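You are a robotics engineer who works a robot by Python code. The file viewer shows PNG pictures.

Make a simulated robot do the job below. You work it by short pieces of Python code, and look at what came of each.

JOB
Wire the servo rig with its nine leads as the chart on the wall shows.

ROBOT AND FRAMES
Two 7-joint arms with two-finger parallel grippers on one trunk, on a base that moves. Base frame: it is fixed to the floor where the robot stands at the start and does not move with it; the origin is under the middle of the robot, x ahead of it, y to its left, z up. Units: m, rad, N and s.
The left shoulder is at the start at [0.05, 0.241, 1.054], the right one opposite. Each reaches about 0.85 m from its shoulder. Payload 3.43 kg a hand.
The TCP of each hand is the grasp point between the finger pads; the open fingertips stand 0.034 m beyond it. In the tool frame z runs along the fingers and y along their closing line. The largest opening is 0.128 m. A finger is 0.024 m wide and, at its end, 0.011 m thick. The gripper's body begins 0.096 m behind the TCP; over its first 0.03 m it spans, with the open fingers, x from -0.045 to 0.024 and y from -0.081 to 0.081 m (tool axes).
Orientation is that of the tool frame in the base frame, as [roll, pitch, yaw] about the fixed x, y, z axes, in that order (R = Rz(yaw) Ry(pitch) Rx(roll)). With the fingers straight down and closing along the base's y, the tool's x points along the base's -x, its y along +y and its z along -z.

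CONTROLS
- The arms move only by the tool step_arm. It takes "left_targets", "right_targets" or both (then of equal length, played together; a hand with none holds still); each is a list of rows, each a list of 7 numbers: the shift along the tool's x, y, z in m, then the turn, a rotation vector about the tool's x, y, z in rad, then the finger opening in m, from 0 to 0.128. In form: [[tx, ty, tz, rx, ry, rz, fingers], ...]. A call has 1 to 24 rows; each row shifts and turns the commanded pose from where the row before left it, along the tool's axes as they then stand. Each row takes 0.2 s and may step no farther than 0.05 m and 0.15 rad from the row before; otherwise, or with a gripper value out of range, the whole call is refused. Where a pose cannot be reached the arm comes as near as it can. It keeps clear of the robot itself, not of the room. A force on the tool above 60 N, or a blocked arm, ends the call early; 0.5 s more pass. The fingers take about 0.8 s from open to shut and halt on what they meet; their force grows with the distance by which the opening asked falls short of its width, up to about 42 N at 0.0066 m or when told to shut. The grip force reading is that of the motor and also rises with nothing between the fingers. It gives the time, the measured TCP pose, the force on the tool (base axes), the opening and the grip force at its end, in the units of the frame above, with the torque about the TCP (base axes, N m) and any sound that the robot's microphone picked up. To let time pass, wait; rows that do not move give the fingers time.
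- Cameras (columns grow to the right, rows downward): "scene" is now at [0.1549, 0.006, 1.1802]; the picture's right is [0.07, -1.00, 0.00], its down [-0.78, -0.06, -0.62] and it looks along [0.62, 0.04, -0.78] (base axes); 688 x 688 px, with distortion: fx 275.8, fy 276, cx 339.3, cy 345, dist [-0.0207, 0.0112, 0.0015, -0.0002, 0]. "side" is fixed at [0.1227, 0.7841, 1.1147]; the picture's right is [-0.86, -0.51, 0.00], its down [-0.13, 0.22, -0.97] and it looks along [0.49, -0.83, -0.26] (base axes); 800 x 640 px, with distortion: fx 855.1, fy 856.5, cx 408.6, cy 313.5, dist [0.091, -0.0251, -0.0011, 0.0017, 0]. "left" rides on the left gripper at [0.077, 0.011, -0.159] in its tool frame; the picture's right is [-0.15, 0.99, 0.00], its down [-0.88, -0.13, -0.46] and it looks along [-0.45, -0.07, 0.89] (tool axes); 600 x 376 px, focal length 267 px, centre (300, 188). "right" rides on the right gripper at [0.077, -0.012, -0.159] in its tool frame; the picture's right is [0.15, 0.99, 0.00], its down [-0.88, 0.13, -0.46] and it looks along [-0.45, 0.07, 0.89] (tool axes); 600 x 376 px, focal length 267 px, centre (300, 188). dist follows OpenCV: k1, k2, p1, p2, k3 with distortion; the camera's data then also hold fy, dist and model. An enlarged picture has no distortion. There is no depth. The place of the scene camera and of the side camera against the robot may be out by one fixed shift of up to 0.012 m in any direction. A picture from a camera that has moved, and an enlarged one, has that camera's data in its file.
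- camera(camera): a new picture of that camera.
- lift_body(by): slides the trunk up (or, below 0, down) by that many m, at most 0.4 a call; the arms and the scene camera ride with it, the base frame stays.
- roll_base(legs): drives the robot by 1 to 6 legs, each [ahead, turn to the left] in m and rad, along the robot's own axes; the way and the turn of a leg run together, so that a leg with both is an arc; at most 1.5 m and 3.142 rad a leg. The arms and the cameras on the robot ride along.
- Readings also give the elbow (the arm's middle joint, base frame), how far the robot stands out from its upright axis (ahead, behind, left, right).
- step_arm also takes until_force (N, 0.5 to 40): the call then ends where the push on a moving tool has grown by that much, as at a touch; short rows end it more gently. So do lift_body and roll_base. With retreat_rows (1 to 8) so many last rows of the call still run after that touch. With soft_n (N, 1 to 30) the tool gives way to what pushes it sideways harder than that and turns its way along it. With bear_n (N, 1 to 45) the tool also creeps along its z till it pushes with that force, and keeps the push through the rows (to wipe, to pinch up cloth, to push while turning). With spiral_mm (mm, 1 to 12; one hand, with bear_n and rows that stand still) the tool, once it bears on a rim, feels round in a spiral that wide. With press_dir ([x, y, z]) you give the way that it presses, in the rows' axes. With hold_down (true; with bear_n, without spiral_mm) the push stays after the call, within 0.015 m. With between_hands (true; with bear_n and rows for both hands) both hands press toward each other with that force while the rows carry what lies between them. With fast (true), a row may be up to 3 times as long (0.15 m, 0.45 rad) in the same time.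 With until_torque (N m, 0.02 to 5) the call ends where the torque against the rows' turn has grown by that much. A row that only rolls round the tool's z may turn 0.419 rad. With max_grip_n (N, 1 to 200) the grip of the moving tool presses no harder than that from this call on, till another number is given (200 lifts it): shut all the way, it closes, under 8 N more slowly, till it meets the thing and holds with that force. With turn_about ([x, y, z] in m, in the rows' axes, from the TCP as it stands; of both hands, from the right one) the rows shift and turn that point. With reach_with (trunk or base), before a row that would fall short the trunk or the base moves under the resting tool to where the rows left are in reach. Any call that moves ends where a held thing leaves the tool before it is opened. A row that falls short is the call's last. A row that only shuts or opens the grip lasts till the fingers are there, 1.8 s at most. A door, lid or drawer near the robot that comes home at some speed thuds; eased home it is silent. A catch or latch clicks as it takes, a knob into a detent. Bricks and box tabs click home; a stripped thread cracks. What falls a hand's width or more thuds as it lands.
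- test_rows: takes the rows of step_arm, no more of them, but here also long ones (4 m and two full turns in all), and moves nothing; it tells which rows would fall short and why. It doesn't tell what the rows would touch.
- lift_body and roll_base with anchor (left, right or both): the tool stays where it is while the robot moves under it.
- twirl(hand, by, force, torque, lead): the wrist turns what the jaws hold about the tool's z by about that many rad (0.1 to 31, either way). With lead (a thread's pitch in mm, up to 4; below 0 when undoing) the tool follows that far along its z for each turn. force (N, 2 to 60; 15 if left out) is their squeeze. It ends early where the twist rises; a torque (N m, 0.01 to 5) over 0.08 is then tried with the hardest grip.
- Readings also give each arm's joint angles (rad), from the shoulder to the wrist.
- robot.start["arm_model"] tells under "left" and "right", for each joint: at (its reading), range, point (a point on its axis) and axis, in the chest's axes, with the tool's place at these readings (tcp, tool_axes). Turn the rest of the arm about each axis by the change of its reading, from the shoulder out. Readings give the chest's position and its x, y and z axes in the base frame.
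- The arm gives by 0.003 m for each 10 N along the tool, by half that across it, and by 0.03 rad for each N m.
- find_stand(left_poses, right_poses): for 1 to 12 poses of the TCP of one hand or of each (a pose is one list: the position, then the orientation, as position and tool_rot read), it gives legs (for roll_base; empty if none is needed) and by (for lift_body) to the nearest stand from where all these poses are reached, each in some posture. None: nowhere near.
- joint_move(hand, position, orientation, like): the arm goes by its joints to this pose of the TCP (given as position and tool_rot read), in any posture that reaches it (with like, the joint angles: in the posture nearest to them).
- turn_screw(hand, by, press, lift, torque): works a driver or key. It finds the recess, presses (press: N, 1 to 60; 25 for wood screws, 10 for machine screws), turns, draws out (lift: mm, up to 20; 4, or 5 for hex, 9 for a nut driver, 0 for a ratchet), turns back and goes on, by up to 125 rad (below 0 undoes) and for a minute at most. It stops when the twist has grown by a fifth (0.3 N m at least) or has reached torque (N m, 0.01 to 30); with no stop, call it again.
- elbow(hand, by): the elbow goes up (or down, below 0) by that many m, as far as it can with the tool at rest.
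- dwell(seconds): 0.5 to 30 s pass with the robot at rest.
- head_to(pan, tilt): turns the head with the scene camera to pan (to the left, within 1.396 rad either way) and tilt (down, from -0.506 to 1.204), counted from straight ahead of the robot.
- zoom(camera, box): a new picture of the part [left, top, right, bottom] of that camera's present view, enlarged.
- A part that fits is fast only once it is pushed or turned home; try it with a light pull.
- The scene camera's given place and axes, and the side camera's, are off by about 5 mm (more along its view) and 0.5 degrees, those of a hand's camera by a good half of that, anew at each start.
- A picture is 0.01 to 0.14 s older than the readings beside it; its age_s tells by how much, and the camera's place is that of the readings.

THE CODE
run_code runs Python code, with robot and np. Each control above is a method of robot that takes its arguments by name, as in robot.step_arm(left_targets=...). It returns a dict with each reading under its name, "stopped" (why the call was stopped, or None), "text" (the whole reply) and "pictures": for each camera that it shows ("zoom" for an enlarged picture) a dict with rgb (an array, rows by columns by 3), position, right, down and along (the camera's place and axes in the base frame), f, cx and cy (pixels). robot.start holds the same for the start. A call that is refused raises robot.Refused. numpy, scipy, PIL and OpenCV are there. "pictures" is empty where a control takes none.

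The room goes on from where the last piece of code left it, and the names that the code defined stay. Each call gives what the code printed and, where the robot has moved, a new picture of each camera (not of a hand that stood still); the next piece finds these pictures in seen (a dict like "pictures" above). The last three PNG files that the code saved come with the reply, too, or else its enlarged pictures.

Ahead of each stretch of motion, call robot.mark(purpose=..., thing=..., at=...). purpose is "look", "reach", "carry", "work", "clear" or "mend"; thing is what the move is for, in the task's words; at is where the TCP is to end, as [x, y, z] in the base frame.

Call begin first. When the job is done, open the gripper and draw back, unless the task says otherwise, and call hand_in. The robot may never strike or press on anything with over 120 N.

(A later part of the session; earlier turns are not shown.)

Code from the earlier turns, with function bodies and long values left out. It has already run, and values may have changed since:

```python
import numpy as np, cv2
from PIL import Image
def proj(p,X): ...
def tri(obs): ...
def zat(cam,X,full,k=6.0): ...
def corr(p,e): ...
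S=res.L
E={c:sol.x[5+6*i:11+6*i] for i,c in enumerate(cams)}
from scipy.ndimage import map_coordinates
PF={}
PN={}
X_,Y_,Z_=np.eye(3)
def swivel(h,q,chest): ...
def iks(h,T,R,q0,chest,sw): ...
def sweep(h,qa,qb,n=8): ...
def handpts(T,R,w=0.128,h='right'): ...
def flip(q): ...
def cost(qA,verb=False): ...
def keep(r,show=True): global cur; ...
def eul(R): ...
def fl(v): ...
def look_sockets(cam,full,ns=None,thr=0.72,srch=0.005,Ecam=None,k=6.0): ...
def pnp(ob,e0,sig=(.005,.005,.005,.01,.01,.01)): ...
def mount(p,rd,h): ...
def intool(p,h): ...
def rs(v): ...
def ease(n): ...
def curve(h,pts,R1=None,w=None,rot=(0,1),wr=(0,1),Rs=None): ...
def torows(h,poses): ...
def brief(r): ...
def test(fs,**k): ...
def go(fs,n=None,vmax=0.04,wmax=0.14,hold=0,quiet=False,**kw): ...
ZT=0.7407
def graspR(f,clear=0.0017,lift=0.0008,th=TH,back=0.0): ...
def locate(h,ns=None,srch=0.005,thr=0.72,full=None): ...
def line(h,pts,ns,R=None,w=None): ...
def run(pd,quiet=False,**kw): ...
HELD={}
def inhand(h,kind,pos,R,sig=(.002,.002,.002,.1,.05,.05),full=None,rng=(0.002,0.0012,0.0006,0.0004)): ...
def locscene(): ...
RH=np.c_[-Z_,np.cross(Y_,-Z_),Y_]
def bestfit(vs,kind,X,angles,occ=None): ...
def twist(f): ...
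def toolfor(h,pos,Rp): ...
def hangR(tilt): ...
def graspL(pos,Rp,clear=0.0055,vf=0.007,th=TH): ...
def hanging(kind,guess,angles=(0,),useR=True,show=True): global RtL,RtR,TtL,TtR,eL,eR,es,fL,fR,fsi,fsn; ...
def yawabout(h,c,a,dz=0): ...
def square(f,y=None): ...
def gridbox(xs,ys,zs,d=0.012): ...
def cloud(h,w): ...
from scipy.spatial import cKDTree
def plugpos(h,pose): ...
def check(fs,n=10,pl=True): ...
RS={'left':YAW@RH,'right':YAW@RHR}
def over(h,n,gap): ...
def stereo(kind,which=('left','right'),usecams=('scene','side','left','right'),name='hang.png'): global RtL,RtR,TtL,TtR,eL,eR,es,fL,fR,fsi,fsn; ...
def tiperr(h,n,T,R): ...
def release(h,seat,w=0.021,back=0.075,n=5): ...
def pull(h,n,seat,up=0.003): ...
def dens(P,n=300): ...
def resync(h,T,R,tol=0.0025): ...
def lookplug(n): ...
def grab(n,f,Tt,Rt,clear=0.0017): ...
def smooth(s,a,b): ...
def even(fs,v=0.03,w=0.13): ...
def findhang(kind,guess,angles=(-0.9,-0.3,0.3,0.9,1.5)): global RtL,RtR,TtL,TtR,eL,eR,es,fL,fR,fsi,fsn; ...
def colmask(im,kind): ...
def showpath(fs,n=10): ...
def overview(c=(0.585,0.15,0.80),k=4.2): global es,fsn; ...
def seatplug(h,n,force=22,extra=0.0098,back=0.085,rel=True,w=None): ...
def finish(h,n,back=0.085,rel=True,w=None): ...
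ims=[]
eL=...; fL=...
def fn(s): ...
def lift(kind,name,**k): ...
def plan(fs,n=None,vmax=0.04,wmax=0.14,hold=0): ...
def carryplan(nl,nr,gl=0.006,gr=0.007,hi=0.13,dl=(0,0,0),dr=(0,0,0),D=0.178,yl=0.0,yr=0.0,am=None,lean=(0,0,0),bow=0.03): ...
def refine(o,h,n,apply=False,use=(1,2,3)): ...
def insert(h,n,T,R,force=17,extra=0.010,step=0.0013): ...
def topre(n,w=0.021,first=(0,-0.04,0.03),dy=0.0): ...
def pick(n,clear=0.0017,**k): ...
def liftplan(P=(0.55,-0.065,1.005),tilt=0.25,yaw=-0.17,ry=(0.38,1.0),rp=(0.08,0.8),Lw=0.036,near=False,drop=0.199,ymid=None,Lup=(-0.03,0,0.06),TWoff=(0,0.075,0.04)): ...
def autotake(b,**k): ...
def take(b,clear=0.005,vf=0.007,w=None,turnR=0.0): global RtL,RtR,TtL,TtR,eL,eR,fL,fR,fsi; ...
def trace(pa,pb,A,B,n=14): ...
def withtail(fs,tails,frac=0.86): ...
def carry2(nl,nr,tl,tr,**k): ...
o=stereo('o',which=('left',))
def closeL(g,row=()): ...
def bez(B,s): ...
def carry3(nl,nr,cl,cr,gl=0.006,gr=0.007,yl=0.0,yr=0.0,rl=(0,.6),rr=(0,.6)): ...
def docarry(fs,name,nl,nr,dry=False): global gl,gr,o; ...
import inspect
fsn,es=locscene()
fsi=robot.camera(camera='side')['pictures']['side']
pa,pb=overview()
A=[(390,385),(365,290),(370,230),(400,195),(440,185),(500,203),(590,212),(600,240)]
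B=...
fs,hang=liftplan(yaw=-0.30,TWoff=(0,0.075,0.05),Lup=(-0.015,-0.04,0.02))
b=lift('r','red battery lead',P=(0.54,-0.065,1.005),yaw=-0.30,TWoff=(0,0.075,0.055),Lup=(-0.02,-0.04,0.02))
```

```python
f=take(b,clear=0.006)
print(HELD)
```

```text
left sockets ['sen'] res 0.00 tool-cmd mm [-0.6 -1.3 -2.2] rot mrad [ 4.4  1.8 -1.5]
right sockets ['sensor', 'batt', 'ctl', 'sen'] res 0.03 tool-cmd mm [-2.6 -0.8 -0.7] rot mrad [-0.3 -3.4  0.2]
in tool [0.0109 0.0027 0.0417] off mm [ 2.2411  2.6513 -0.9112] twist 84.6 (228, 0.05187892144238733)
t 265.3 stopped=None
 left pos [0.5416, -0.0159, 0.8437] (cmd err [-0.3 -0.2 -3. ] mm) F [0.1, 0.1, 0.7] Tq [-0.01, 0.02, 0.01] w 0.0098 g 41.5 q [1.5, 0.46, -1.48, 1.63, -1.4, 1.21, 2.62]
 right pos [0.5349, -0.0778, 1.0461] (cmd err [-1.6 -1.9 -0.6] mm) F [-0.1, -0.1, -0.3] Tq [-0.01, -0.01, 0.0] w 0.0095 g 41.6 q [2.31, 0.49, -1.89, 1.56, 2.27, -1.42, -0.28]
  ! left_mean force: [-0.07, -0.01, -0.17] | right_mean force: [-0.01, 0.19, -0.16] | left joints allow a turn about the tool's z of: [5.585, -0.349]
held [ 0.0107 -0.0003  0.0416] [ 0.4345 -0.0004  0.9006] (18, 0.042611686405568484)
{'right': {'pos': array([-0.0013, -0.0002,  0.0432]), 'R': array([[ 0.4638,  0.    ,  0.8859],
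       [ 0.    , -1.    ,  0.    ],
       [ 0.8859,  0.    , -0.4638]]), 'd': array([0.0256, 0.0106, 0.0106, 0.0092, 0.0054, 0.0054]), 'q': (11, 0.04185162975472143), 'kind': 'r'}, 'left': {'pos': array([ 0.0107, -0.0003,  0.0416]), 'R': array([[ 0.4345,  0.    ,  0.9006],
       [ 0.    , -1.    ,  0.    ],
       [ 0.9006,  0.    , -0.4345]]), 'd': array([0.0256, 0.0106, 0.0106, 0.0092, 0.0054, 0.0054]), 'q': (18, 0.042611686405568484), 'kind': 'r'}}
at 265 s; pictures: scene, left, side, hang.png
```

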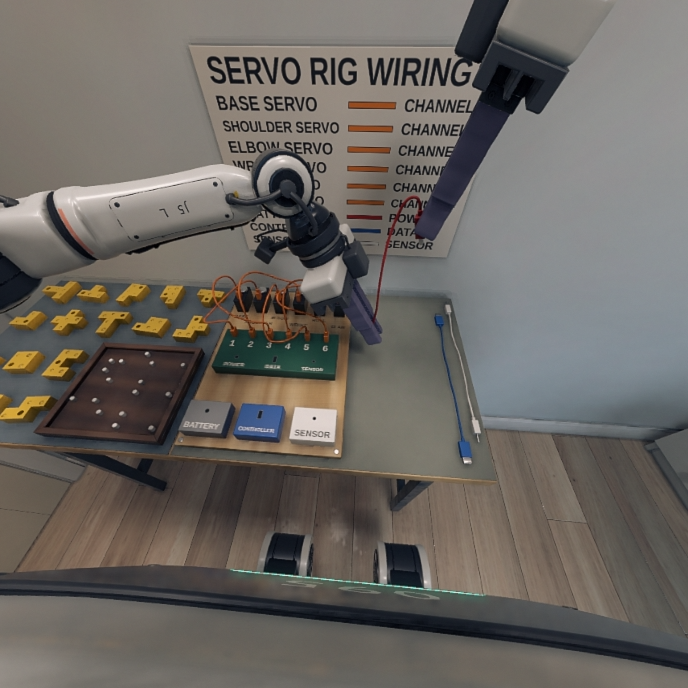

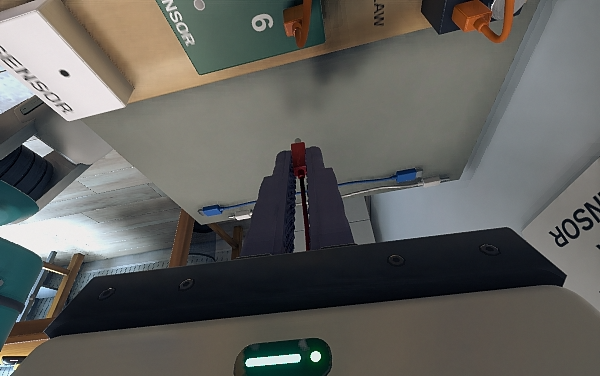

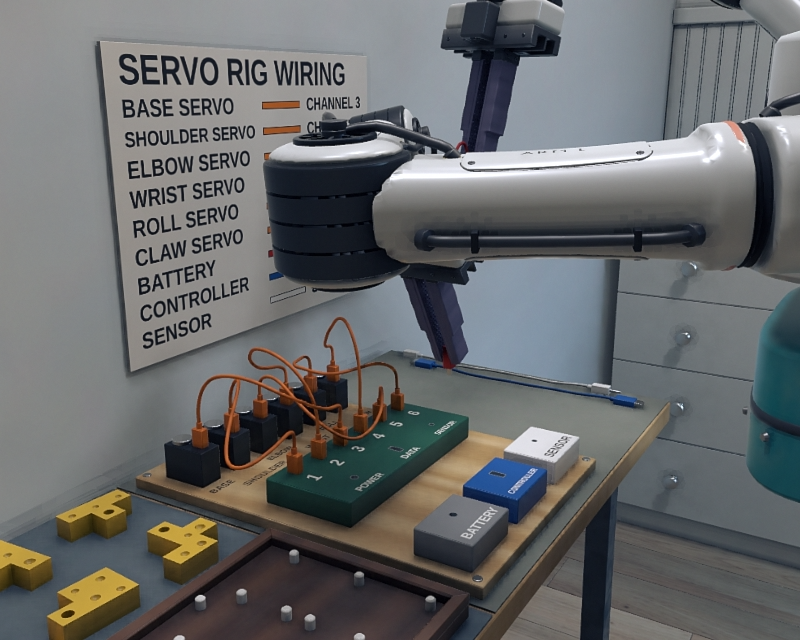

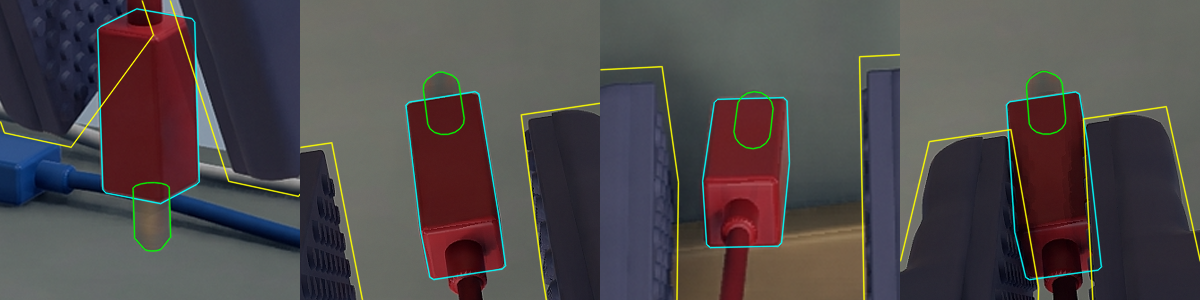

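```python
ARCH=np.array([[0.56,0.124,0.803],[0.561,0.125,0.821],[0.56,0.126,0.841],[0.562,0.127,0.859],[0.566,0.125,0.874],[0.573,0.122,0.883],[0.585,0.115,0.887],[0.597,0.105,0.884],[0.61,0.095,0.873],[0.561,0.06,0.823],[0.567,0.089,0.841],[0.576,0.122,0.847],[0.53,0.14,0.80],[0.535,0.11,0.805],[0.54,0.16,0.81]])
def archgap(fs,h,dz=0):
    return np.array([cKDTree(cloud(h,.013)@fs[h](s)[1].T+fs[h](s)[0]+[0,0,dz*(s==1)]).query(ARCH)[0].min() for s in np.linspace(0,1,13)]).round(3)
cl=[(0.53,-0.025,0.87),(0.47,0.04,0.89),(0.41,0.16,0.89),(0.402,0.228,0.87),(0.402,0.228,0.83)]
cr=[(0.55,-0.10,1.02),(0.53,-0.03,0.99),(0.505,0.10,0.94),(0.50,0.19,0.89),(0.505,0.208,0.835)]
for yl,yr in [(0,0),(0,-0.15),(-0.1,-0.1)]:
    fs=carry3('batt','power',cl,cr,yl=yl,yr=yr)
    docarry(fs,'red','batt','power',dry=True); print(archgap(fs,'left'),archgap(fs,'right',-0.016))
```

```text
s, hand gap, xmax, zminL, zminR, plug distance
[[0.    0.083 0.167 0.25  0.333 0.417 0.5   0.583 0.667 0.75  0.833 0.917 1.   ]
 [0.068 0.067 0.064 0.066 0.073 0.07  0.065 0.061 0.059 0.059 0.06  0.061 0.063]
 [0.623 0.612 0.609 0.604 0.598 0.593 0.587 0.583 0.58  0.579 0.579 0.58  0.581]
 [0.811 0.839 0.859 0.873 0.881 0.883 0.881 0.875 0.865 0.851 0.835 0.817 0.798]
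 [1.011 1.014 1.008 0.997 0.981 0.961 0.939 0.915 0.891 0.866 0.841 0.817 0.795]
 [0.204 0.183 0.164 0.147 0.133 0.122 0.114 0.11  0.107 0.106 0.105 0.105 0.106]]
[[ 0.541  0.531  0.514  0.493  0.472  0.452  0.435  0.421  0.412  0.406  0.403  0.402  0.402]
 [-0.026 -0.019 -0.     0.028  0.062  0.099  0.135  0.167  0.193  0.212  0.223  0.227  0.228]
 [ 0.805  0.833  0.853  0.867  0.875  0.877  0.875  0.869  0.859  0.845  0.829  0.811  0.792]
 [ 0.54   0.542  0.54   0.534  0.528  0.521  0.514  0.51   0.506  0.505  0.505  0.506  0.507]
 [-0.065 -0.072 -0.061 -0.036 -0.001  0.04   0.081  0.12   0.154  0.18   0.198  0.209  0.213]
 [ 1.005  1.008  1.003  0.993  0.977  0.958  0.936  0.913  0.889  0.864  0.839  0.815  0.793]]
17 rows: every row is in reach
not run 0.6230519892459074 0.2038278428805861
[0.052 0.075 0.072 0.073 0.086 0.095 0.109 0.117 0.125 0.128 0.129 0.128 0.127] [0.216 0.223 0.213 0.187 0.154 0.118 0.084 0.056 0.044 0.05  0.041 0.035 0.008]
s, hand gap, xmax, zminL, zminR, plug distance
[[0.    0.083 0.167 0.25  0.333 0.417 0.5   0.583 0.667 0.75  0.833 0.917 1.   ]
 [0.068 0.067 0.063 0.064 0.072 0.069 0.063 0.06  0.059 0.059 0.06  0.061 0.058]
 [0.623 0.612 0.607 0.601 0.594 0.587 0.581 0.576 0.573 0.572 0.572 0.573 0.574]
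 [0.811 0.839 0.859 0.873 0.881 0.883 0.881 0.875 0.865 0.851 0.835 0.817 0.798]
 [1.011 1.014 1.008 0.997 0.981 0.961 0.939 0.915 0.891 0.866 0.841 0.817 0.795]
 [0.204 0.183 0.164 0.147 0.133 0.122 0.114 0.11  0.107 0.106 0.105 0.105 0.106]]
[[ 0.541  0.531  0.514  0.493  0.472  0.452  0.435  0.421  0.412  0.406  0.403  0.402  0.402]
 [-0.026 -0.019 -0.     0.028  0.062  0.099  0.135  0.167  0.193  0.212  0.223  0.227  0.228]
 [ 0.805  0.833  0.853  0.867  0.875  0.877  0.875  0.869  0.859  0.845  0.829  0.811  0.792]
 [ 0.54   0.542  0.54   0.534  0.528  0.521  0.514  0.51   0.506  0.505  0.505  0.506  0.507]
 [-0.065 -0.072 -0.061 -0.036 -0.001  0.04   0.081  0.12   0.154  0.18   0.198  0.209  0.213]
 [ 1.005  1.008  1.003  0.993  0.977  0.958  0.936  0.913  0.889  0.864  0.839  0.815  0.793]]
17 rows: every row is in reach
not run 0.6230519892459074 0.2038278428805861
[0.052 0.075 0.072 0.073 0.086 0.095 0.109 0.117 0.125 0.128 0.129 0.128 0.127] [0.216 0.223 0.213 0.188 0.155 0.119 0.085 0.058 0.045 0.052 0.04  0.034 0.01 ]
s, hand gap, xmax, zminL, zminR, plug distance
[[0.    0.083 0.167 0.25  0.333 0.417 0.5   0.583 0.667 0.75  0.833 0.917 1.   ]
 [0.068 0.067 0.063 0.064 0.071 0.068 0.062 0.06  0.059 0.06  0.061 0.063 0.059]
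 [0.623 0.613 0.607 0.602 0.596 0.589 0.583 0.579 0.576 0.574 0.574 0.575 0.576]
 [0.811 0.839 0.859 0.873 0.881 0.883 0.881 0.875 0.865 0.851 0.835 0.817 0.798]
 [1.011 1.014 1.008 0.997 0.981 0.961 0.939 0.915 0.891 0.866 0.841 0.817 0.795]
 [0.204 0.183 0.164 0.147 0.133 0.122 0.114 0.11  0.107 0.106 0.105 0.105 0.106]]
[[ 0.541  0.531  0.514  0.493  0.472  0.452  0.435  0.421  0.412  0.406  0.403  0.402  0.402]
 [-0.026 -0.019 -0.     0.028  0.062  0.099  0.135  0.167  0.193  0.212  0.223  0.227  0.228]
 [ 0.805  0.833  0.853  0.867  0.875  0.877  0.875  0.869  0.859  0.845  0.829  0.811  0.792]
 [ 0.54   0.542  0.54   0.534  0.528  0.521  0.514  0.51   0.506  0.505  0.505  0.506  0.507]
 [-0.065 -0.072 -0.061 -0.036 -0.001  0.04   0.081  0.12   0.154  0.18   0.198  0.209  0.213]
 [ 1.005  1.008  1.003  0.993  0.977  0.958  0.936  0.913  0.889  0.864  0.839  0.815  0.793]]
17 rows: every row is in reach
not run 0.6230519892459074 0.2038278428805861
[0.052 0.075 0.072 0.074 0.086 0.095 0.108 0.117 0.125 0.129 0.13  0.128 0.128] [0.216 0.223 0.213 0.188 0.155 0.119 0.085 0.058 0.045 0.051 0.04  0.034 0.006]
at 265 s; pictures: scene, side
```

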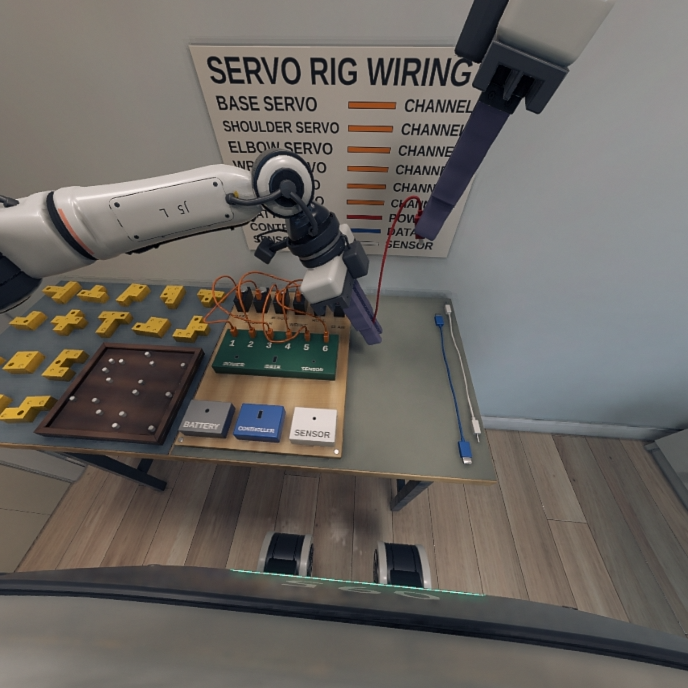

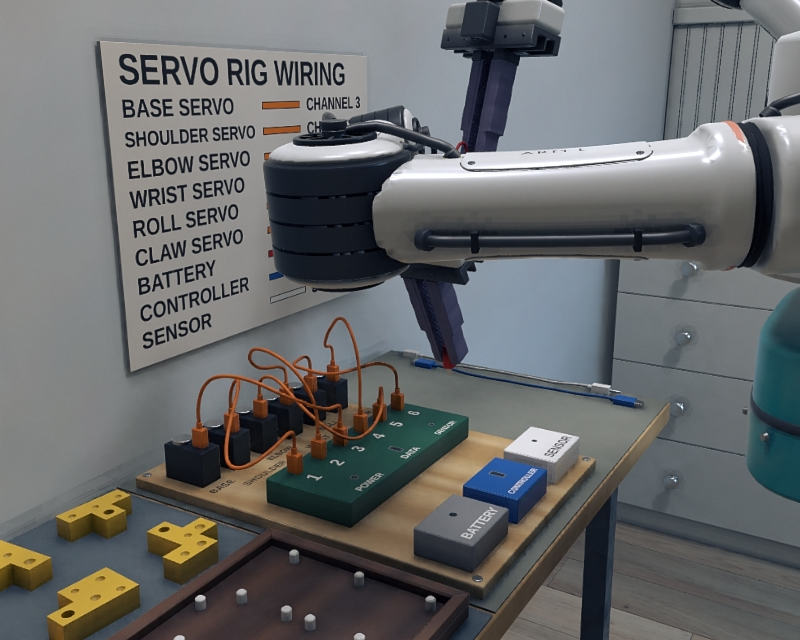

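```python
cr=[(0.55,-0.11,1.02),(0.54,-0.07,1.0),(0.51,0.04,0.95),(0.50,0.17,0.90),(0.505,0.205,0.835)]
fs=carry3('batt','power',cl,cr,yl=-0.05,yr=-0.08)
print(archgap(fs,'right',-0.016))
docarry(fs,'red battery lead','batt','power')
```

```text
[0.216 0.229 0.226 0.208 0.179 0.144 0.105 0.07  0.046 0.042 0.039 0.032 0.006]
s, hand gap, xmax, zminL, zminR, plug distance
[[0.    0.083 0.167 0.25  0.333 0.417 0.5   0.583 0.667 0.75  0.833 0.917 1.   ]
 [0.068 0.074 0.079 0.088 0.099 0.102 0.095 0.084 0.074 0.066 0.062 0.062 0.062]
 [0.623 0.613 0.61  0.606 0.601 0.594 0.588 0.583 0.579 0.576 0.576 0.576 0.577]
 [0.811 0.839 0.859 0.873 0.881 0.883 0.881 0.875 0.865 0.851 0.835 0.817 0.798]
 [1.011 1.014 1.011 1.002 0.987 0.968 0.947 0.922 0.897 0.87  0.844 0.818 0.795]
 [0.204 0.186 0.173 0.163 0.156 0.148 0.14  0.13  0.121 0.113 0.108 0.106 0.106]]
[[ 0.541  0.531  0.514  0.493  0.472  0.452  0.435  0.421  0.412  0.406  0.403  0.402  0.402]
 [-0.026 -0.019 -0.     0.028  0.062  0.099  0.135  0.167  0.193  0.212  0.223  0.227  0.228]
 [ 0.805  0.833  0.853  0.867  0.875  0.877  0.875  0.869  0.859  0.845  0.829  0.811  0.792]
 [ 0.54   0.543  0.542  0.538  0.532  0.525  0.518  0.513  0.508  0.506  0.505  0.506  0.507]
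 [-0.065 -0.079 -0.076 -0.06  -0.031  0.006  0.047  0.09   0.13   0.164  0.19   0.206  0.213]
 [ 1.005  1.009  1.006  0.997  0.984  0.965  0.944  0.92   0.895  0.868  0.842  0.816  0.793]]
18 rows: every row is in reach
t 269.3 stopped=None
 left pos [0.4048, 0.237, 0.8334] (cmd err [ 1.8  0.3 -0.8] mm) F [0.1, 0.2, 0.5] Tq [0.01, 0.03, -0.01] w 0.0097 g 42.5 q [1.4, 1.43, -1.42, 2.26, -1.28, 1.26, 2.3]
 right pos [0.5044, 0.1906, 0.8289] (cmd err [-1.1 -1.7 -1.9] mm) F [-0.6, -0.1, -0.4] Tq [0.01, 0.0, 0.02] w 0.0095 g 42.0 q [1.87, -0.1, -1.98, 1.42, 2.03, -0.73, -0.14]
  ! left joints allow a turn about the tool's z of: [5.236, -0.698] | right joints allow a turn about the tool's z of: [2.269, -2.793]
left sockets ['power', 'sensor', 'batt'] res 0.02 tool-cmd mm [ 0.5 -1.3 -0.7] rot mrad [ 5.1 -2.8  0.1]
right sockets ['power', 'data', 'ctl'] res 0.04 tool-cmd mm [-1.4 -1.  -1.9] rot mrad [-1.3 -3.4 -4.8]
left tip-socket [ 0.69 -1.06  5.27] multi-view shift mm [ 0.07 -0.47 -0.27] axis [ 0.0011 -0.0074 -1.    ] (64, 0.06595968791566668)
right tip-socket [-1.12 -1.02  5.13] multi-view shift mm [-0.28 -0.51  0.33] axis [ 0.0018 -0.0035 -1.    ] (76, 0.043844355868614314)
at 269 s; pictures: scene, right, left, side, hang.png
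```

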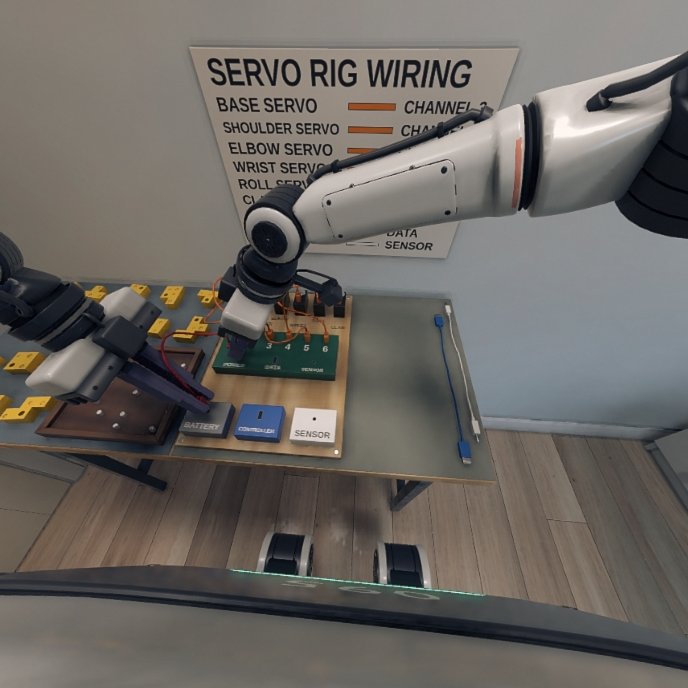

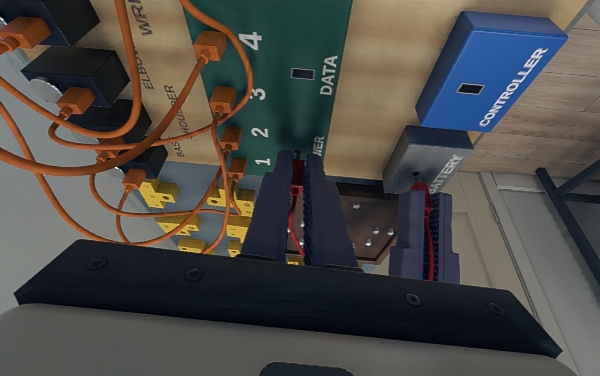

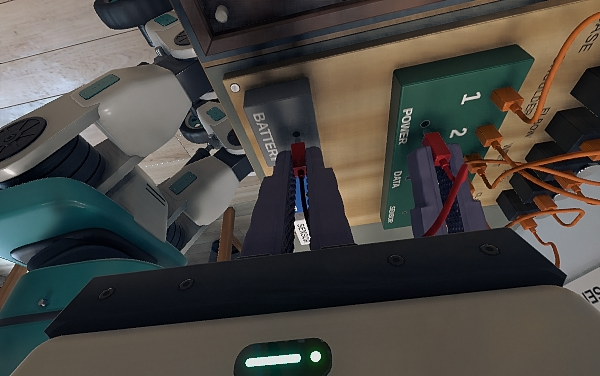

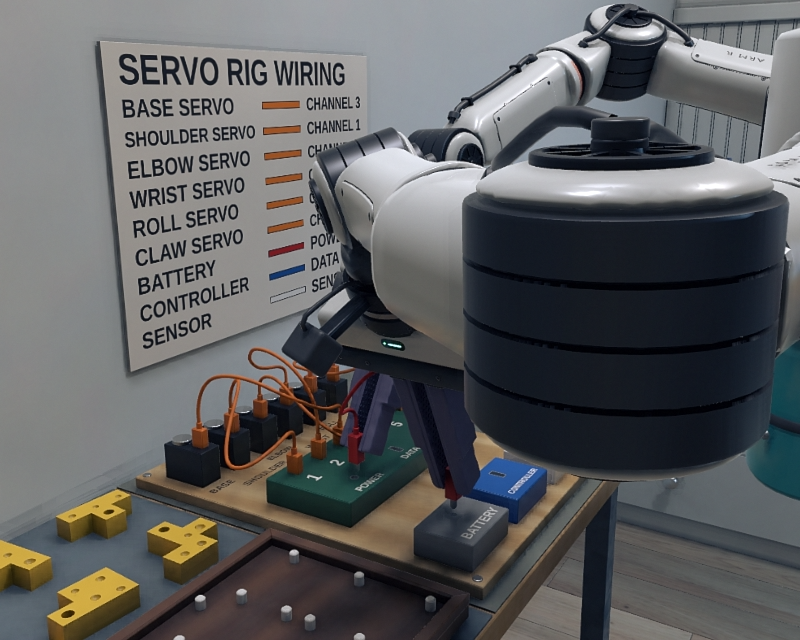

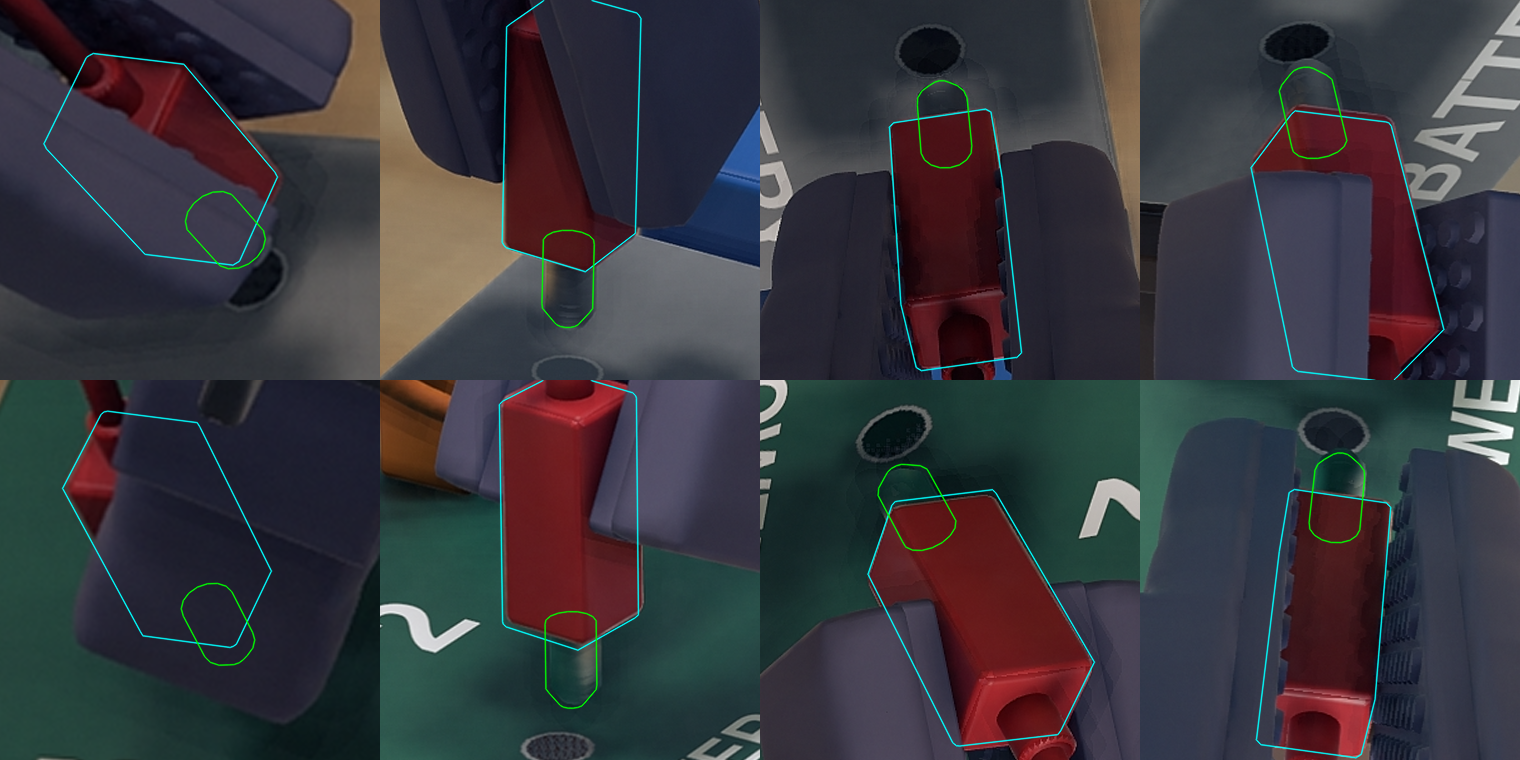

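```python
refine(o,'left','batt',apply=True); refine(o,'right','power',apply=True)
ok=seatplug('left','batt',back=0.11); print(ok)
pa,pb=overview((0.46,0.2,0.80))
```

```text
left tip-socket [ 0.69 -1.06  5.27] multi-view shift mm [ 0.07 -0.47 -0.27] axis [ 0.0011 -0.0074 -1.    ] (64, 0.06595968791566668)
right tip-socket [-1.12 -1.02  5.13] multi-view shift mm [-0.28 -0.51  0.33] axis [ 0.0018 -0.0035 -1.    ] (76, 0.043844355868614314)
left sockets ['power', 'sensor', 'batt'] res 0.02 tool-cmd mm [ 0.5 -1.3 -0.7] rot mrad [ 5.1 -2.8  0.1]
before [ 0.7637 -1.5371  4.9963]
t 273.8 stopped=stopped in row 19 (left hand): the force on the tool changed by as much as was asked; the commanded pose now lies on the row's line, as far along as the tool got
 left pos [0.4043, 0.2386, 0.8192] (cmd err [2.1 0.3 9. ] mm) F [-0.4, -0.1, 1.1] Tq [0.0, -0.02, -0.01] w 0.0097 g 42.1 q [1.36, 1.44, -1.44, 2.26, -1.31, 1.22, 2.28]
 right pos [0.5044, 0.191, 0.8285] (cmd err [-1.1 -1.3 -2.3] mm) F [0.0, 0.9, -0.5] Tq [0.01, 0.0, -0.01] w 0.0095 g 42.3 q [1.87, -0.1, -1.98, 1.42, 2.03, -0.73, -0.14]
  ! left joints allow a turn about the tool's z of: [5.236, -0.698] | heard: snap | stopped in row 19 (left hand): the force on the tool changed by as much as was asked; the commanded pose now lies on the row's line, as far along as the tool got
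left sockets ['power', 'sensor'] res 0.01 tool-cmd mm [ 0.5 -1.2  9.1] rot mrad [ 2.5 -6.4  0.8]
pressed [ 0.1089 -0.0344 -9.1471] snap True
t 275.0 stopped=None
 left pos [0.4045, 0.2386, 0.8192] (cmd err [ 2.3  0.3 -2.8] mm) F [2.9, -1.0, -5.2] Tq [0.0, -0.17, 0.07] w 0.0097 g 41.9 q [1.36, 1.44, -1.43, 2.26, -1.31, 1.23, 2.28]
 right pos [0.5047, 0.1911, 0.8282] (cmd err [-0.8 -1.2 -2.6] mm) F [0.1, 0.2, 0.2] Tq [-0.02, 0.0, 0.0] w 0.0095 g 41.8 q [1.87, -0.1, -1.98, 1.42, 2.03, -0.73, -0.14]
  ! left_mean force: [3.17, -0.88, -5.69] | right_mean force: [0.16, 0.21, -0.35] | left joints allow a turn about the tool's z of: [5.236, -0.698]
left sockets ['power', 'sensor'] res 0.01 tool-cmd mm [ 0.5 -1.  -2.3] rot mrad [ 4.2 -1.5  2.6]
after pull tip-socket [-0.1355  0.2463 -8.7999]
True
at 277 s; pictures: scene, left, side, hang.png
```

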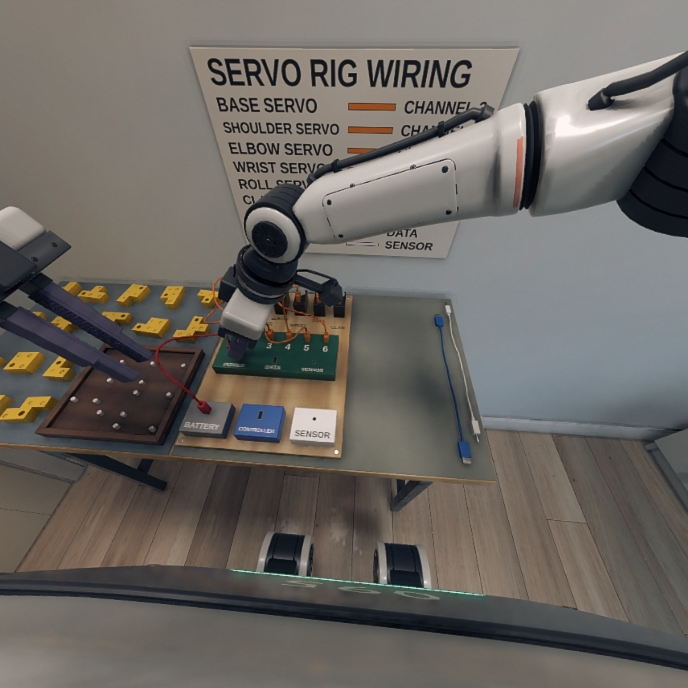

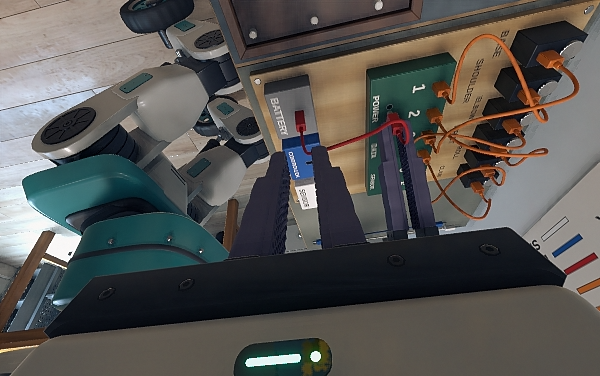

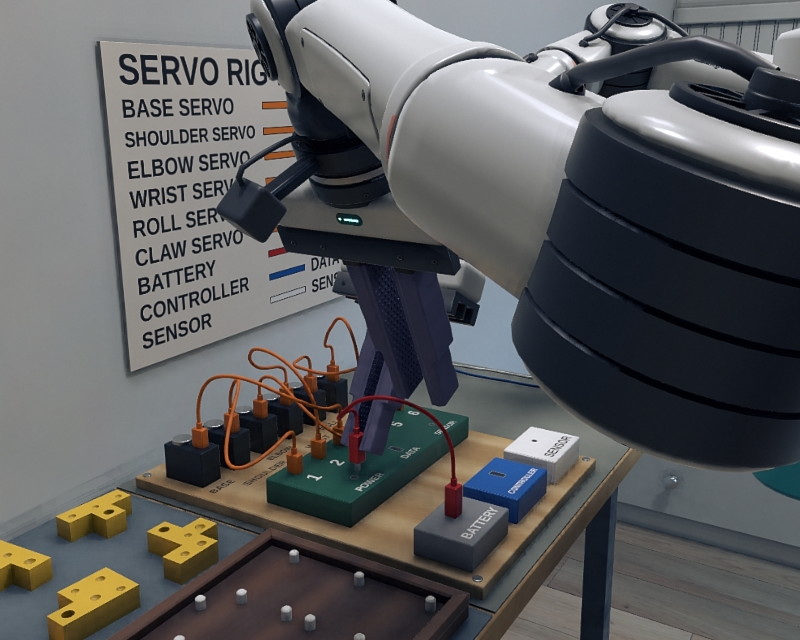

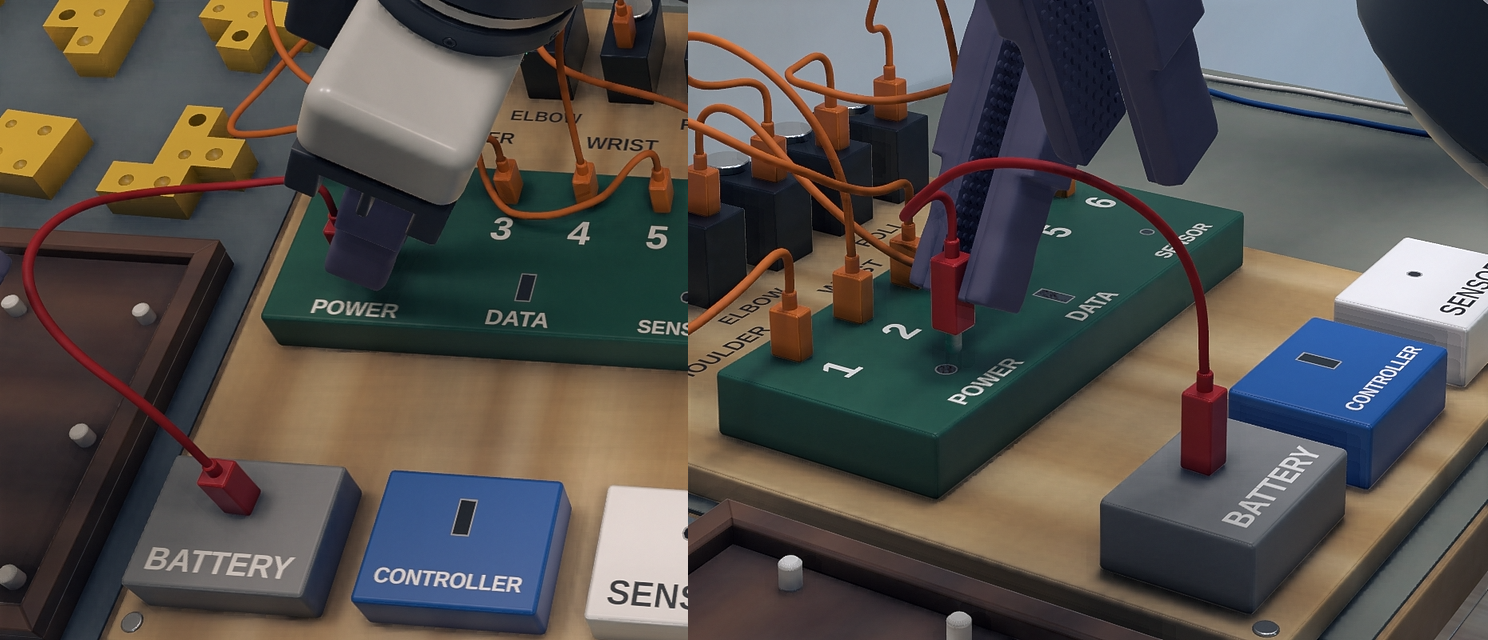

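```python
ok=seatplug('right','power',back=0.11); print(ok)
pa,pb=overview((0.46,0.18,0.80))
```

```text
right sockets ['power', 'data', 'ctl'] res 0.04 tool-cmd mm [-1.9 -1.4 -1.4] rot mrad [-1.5 -4.  -4.9]
before [-1.8505 -1.9553  5.9077]
t 281.1 stopped=None
 left pos [0.4044, 0.286, 0.9259] (cmd err [-0.2 -0.   0.4] mm) F [0.1, -0.5, -0.7] Tq [0.02, 0.04, -0.03] w 0.0189 g 0.1 q [1.52, 1.51, -1.23, 2.15, -1.05, 1.55, 2.23]
 right pos [0.5071, 0.192, 0.814] (cmd err [-0.2 -2.3  8.1] mm) F [-1.3, -1.0, 17.9] Tq [0.26, 0.16, 0.04] w 0.0095 g 42.5 q [1.83, -0.1, -1.99, 1.41, 2.0, -0.7, -0.14]
  ! right joints allow a turn about the tool's z of: [2.269, -2.793] | heard: snap
right sockets ['data', 'ctl'] res 0.01 tool-cmd mm [-2.  -2.   8.2] rot mrad [14.5 -5.9 -5.7]
pressed [-0.0437  0.1292 -9.1163] snap True
t 282.4 stopped=None
 left pos [0.4042, 0.2857, 0.9255] (cmd err [-0.4 -0.3 -0. ] mm) F [-0.6, 0.9, 0.4] Tq [0.03, -0.03, 0.01] w 0.0189 g 0.1 q [1.52, 1.51, -1.23, 2.15, -1.05, 1.55, 2.23]
 right pos [0.5064, 0.1934, 0.8138] (cmd err [-0.9 -0.9 -3.9] mm) F [-0.4, 0.2, -3.8] Tq [-0.03, 0.01, -0.01] w 0.0095 g 42.5 q [1.84, -0.11, -1.99, 1.4, 2.0, -0.72, -0.14]
  ! left_mean force: [-0.05, 0.33, 0.19] | right_mean force: [0.79, 1.22, -3.87] | right joints allow a turn about the tool's z of: [2.269, -2.793]
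right sockets ['data', 'ctl'] res 0.00 tool-cmd mm [-2.  -1.3 -3.2] rot mrad [-2.2 -4.6 -5.2]
after pull tip-socket [-0.0756  0.0553 -8.9716]
True
at 284 s; pictures: scene, right, side, hang.png
```

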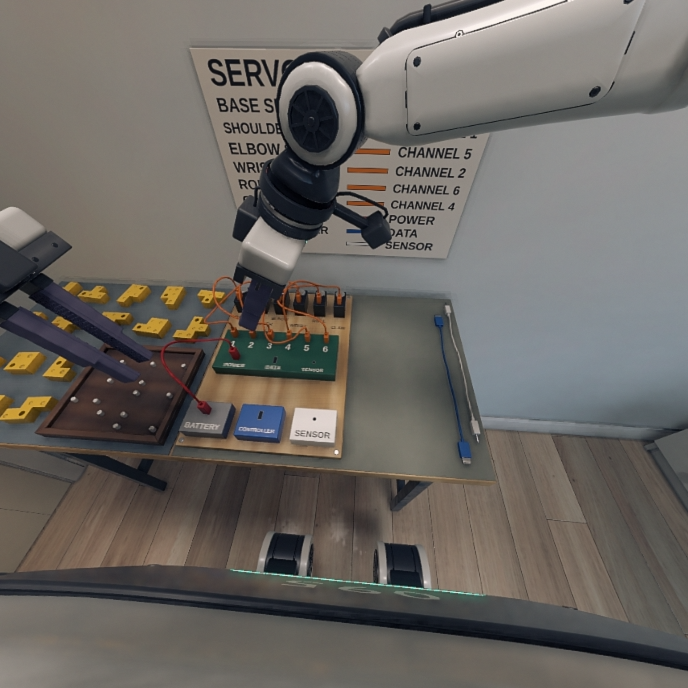

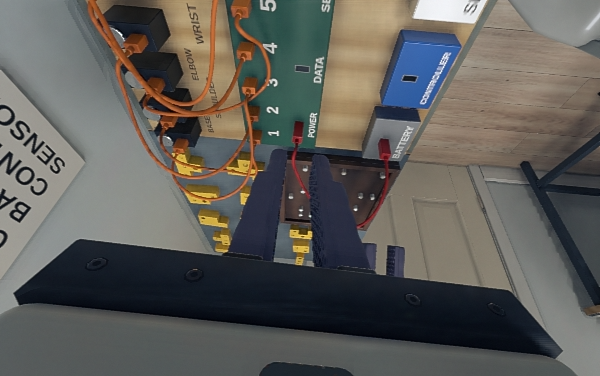

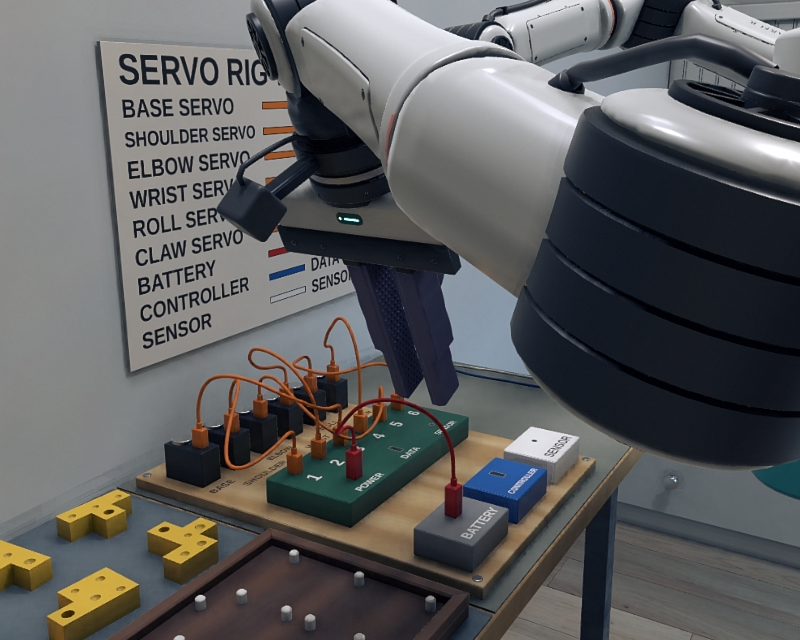

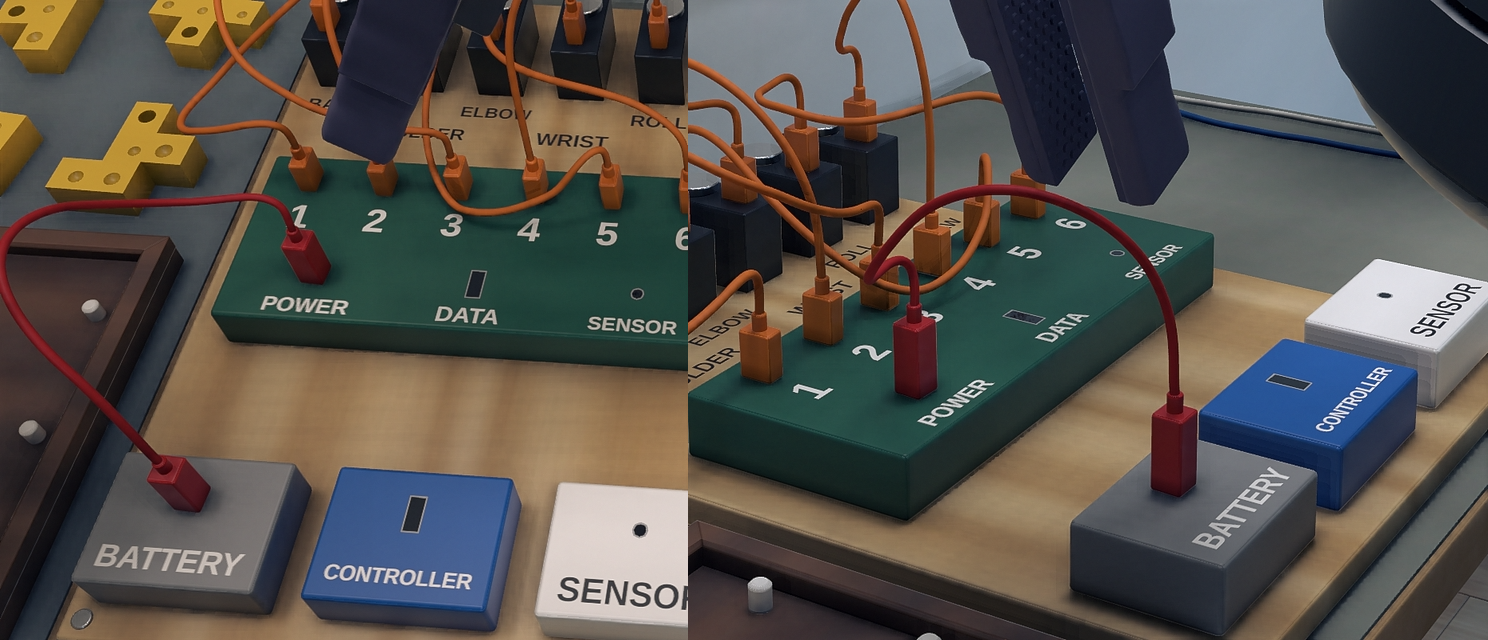

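```python
fsn,es=locscene(); fsi=robot.camera(camera='side')['pictures']['side']; fR,eR,TtR,RtR=locate('right')
def crop(c,fu,e,X,half=0.014,out=380):
    p=corr(zat(c,X,corr(fu,e)),e); cc=proj(p,np.array(X))[0]; sc=p['f']/np.dot(np.array(X)-p['position'],p['along']); k=out/(2*half*sc)
    A=np.array([[k,0,out/2-k*(cc[0]-.5)-.5],[0,k,out/2-k*(cc[1]-.5)-.5]]); return cv2.warpAffine(p['rgb'],A,(out,out),flags=cv2.INTER_CUBIC)
r1=np.hstack([crop('right',fR,eR,S['data']),crop('right',fR,eR,S['ctl']),crop('scene',fsn,es,S['data']),crop('scene',fsn,es,S['ctl'])])
r2=np.hstack([crop('scene',fsn,es,PN['b']['pos'],0.02),crop('scene',fsn,es,PF['b']['pos'],0.02),crop('scene',fsn,es,PF['b']['pos']+[-0.015,-0.012,0],0.035),crop('side',fsi,E['side'],S['data'])])
Image.fromarray(np.vstack([r1,r2])).save('hang.png')
p=corr(zat('scene',PF['b']['pos']+[-0.015,-0.012,0],corr(fsn,es)),es)
for x in (0.675,0.665,0.655,0.645,0.635,0.625):
    ys=np.arange(-0.212,-0.188,0.0002); P=np.c_[np.full(len(ys),x),ys,np.full(len(ys),ZT+0.0035)]; uv=proj(p,P)-0.5
    v=map_coordinates(p['rgb'].min(2).astype(float),[uv[:,1],uv[:,0]],order=1); m=v>(v.max()+np.median(v))/2
    print(x,ys[m].min().round(4),ys[m].max().round(4))
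```

```text
right sockets ['data', 'ctl'] res 0.01 tool-cmd mm [-3.3 -1.8  0. ] rot mrad [-3.1 -4.4 -4.9]
0.675 -0.2032 -0.2002
0.665 -0.2028 -0.2004
0.655 -0.202 -0.1996
0.645 -0.201 -0.1988
0.635 -0.2 -0.1978
0.625 -0.1992 -0.197
at 284 s; pictures: hang.png
```

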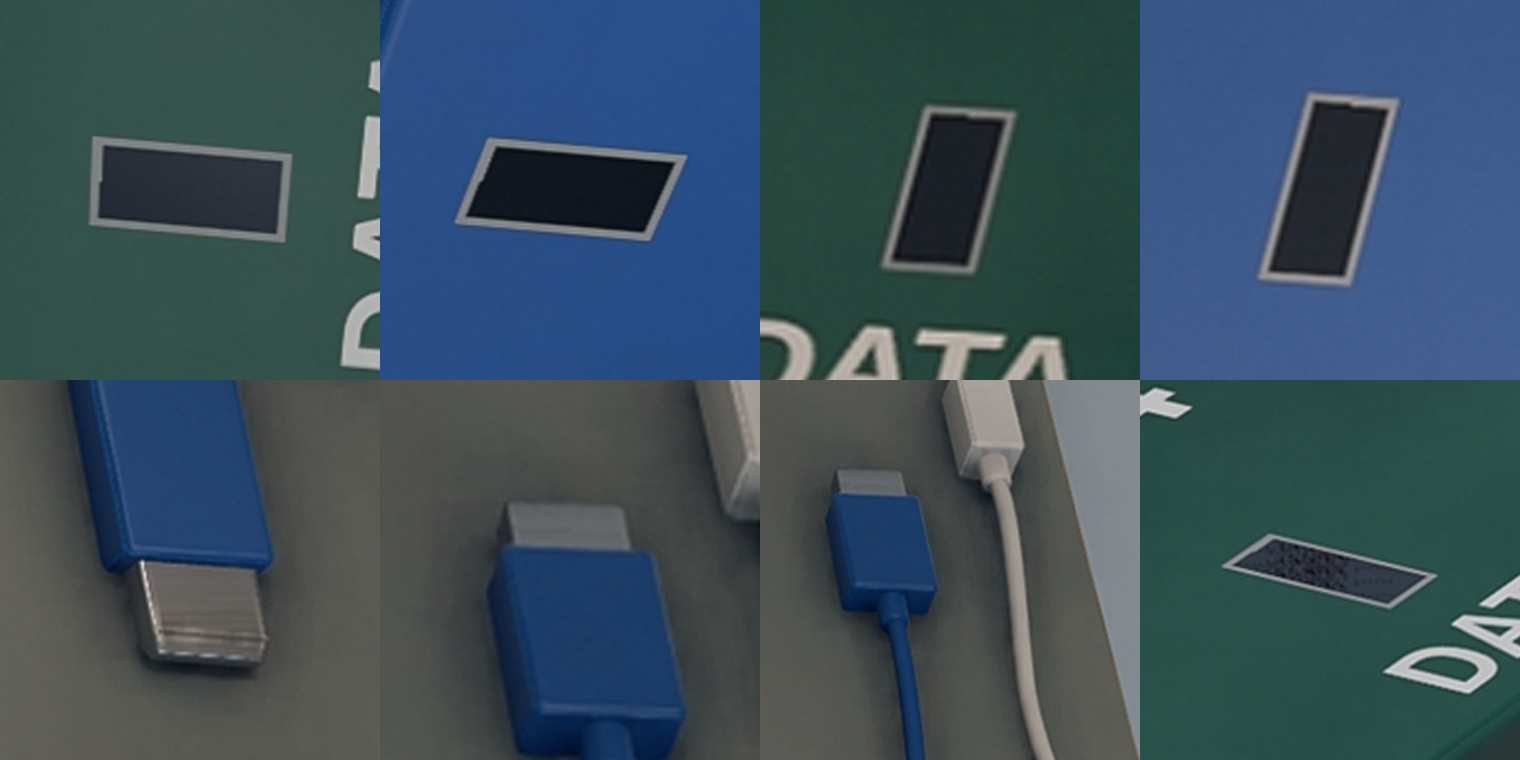

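```python
def rect(p,c,ax,ay,half=(0.009,0.005),res=25000):
    xs=np.arange(-half[0],half[0],1/res); ys=np.arange(half[1],-half[1],-1/res)
    P=np.array(c)+xs[None,:,None]*np.array(ax)+ys[:,None,None]*np.array(ay)
    uv=(proj(p,P.reshape(-1,3))-0.5).reshape(len(ys),len(xs),2).astype(np.float32)
    return cv2.remap(p['rgb'],uv[...,0],uv[...,1],cv2.INTER_CUBIC)
fL,eL,TtL,RtL=locate('left')
ims=[]
for n in ('data','ctl'):
    row=[]
    for c,fu,e in (('right',fR,eR),('left',fL,eL),('scene',fsn,es)):
        p=corr(zat(c,S[n],corr(fu,e)),e); im=rect(p,S[n],X_,Y_); row.append(im)
        if c=='right':
            g=im.astype(float).mean(2)
            for yy in (-0.0015,0.0015):
                pr=g[int((0.005-yy)*25000)-8:int((0.005-yy)*25000)+8].mean(0); d=np.gradient(pr); xs=np.arange(-0.009,0.009,1/25000)[:len(d)]
                print(n,'y',yy,'hole x from',(xs[d[:200].argmin()]*1000).round(2),'to',(xs[250+d[250:].argmax()]*1000).round(2))
            pr=g[:,150:300].mean(1); d=np.gradient(pr); ys=np.arange(0.005,-0.005,-1/25000)
            print('hole y',(ys[d[:120].argmin()]*1000).round(2),(ys[130+d[130:].argmax()]*1000).round(2))
    ims.append(np.hstack(row))
Image.fromarray(np.vstack(ims)).save('hang.png')
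fsi=robot.camera(camera='side')['pictures']['side']
r1=np.hstack([crop('scene',fsn,es,PN['b']['pos']+[-0.004,0,0],0.011,500),crop('scene',fsn,es,PF['b']['pos']+[0.004,0,0],0.011,500),crop('side',fsi,E['side'],PF['b']['pos']+[0.004,0,0],0.011,500)])
Image.fromarray(np.clip(r1*1.5,0,255).astype(np.uint8)).save('tips.png')
```

```text
Traceback (most recent call last):
  File "code101", line 6, in <module>
    fL,eL,TtL,RtL=locate('left')
                  ~~~~~~^^^^^^^^
  File "code22", line 9, in locate
    ob=look_sockets(h,full,ns,thr,srch,e0)
  File "code18", line 16, in look_sockets
    pc=corr(p,Ec); Xc,s=findsock(pc,S[n],KIND[n],srch)
                        ~~~~~~~~^^^^^^^^^^^^^^^^^^^^^^
  File "code7", line 11, in findsock
    im,X=rect(p,c,srch+0.009,res); g=cv2.GaussianBlur(im.astype(np.float32),(0,0),1.0)
    ^^^^
ValueError: too many values to unpack (expected 2)
at 284 s; pictures: 2308_zoom.png
```

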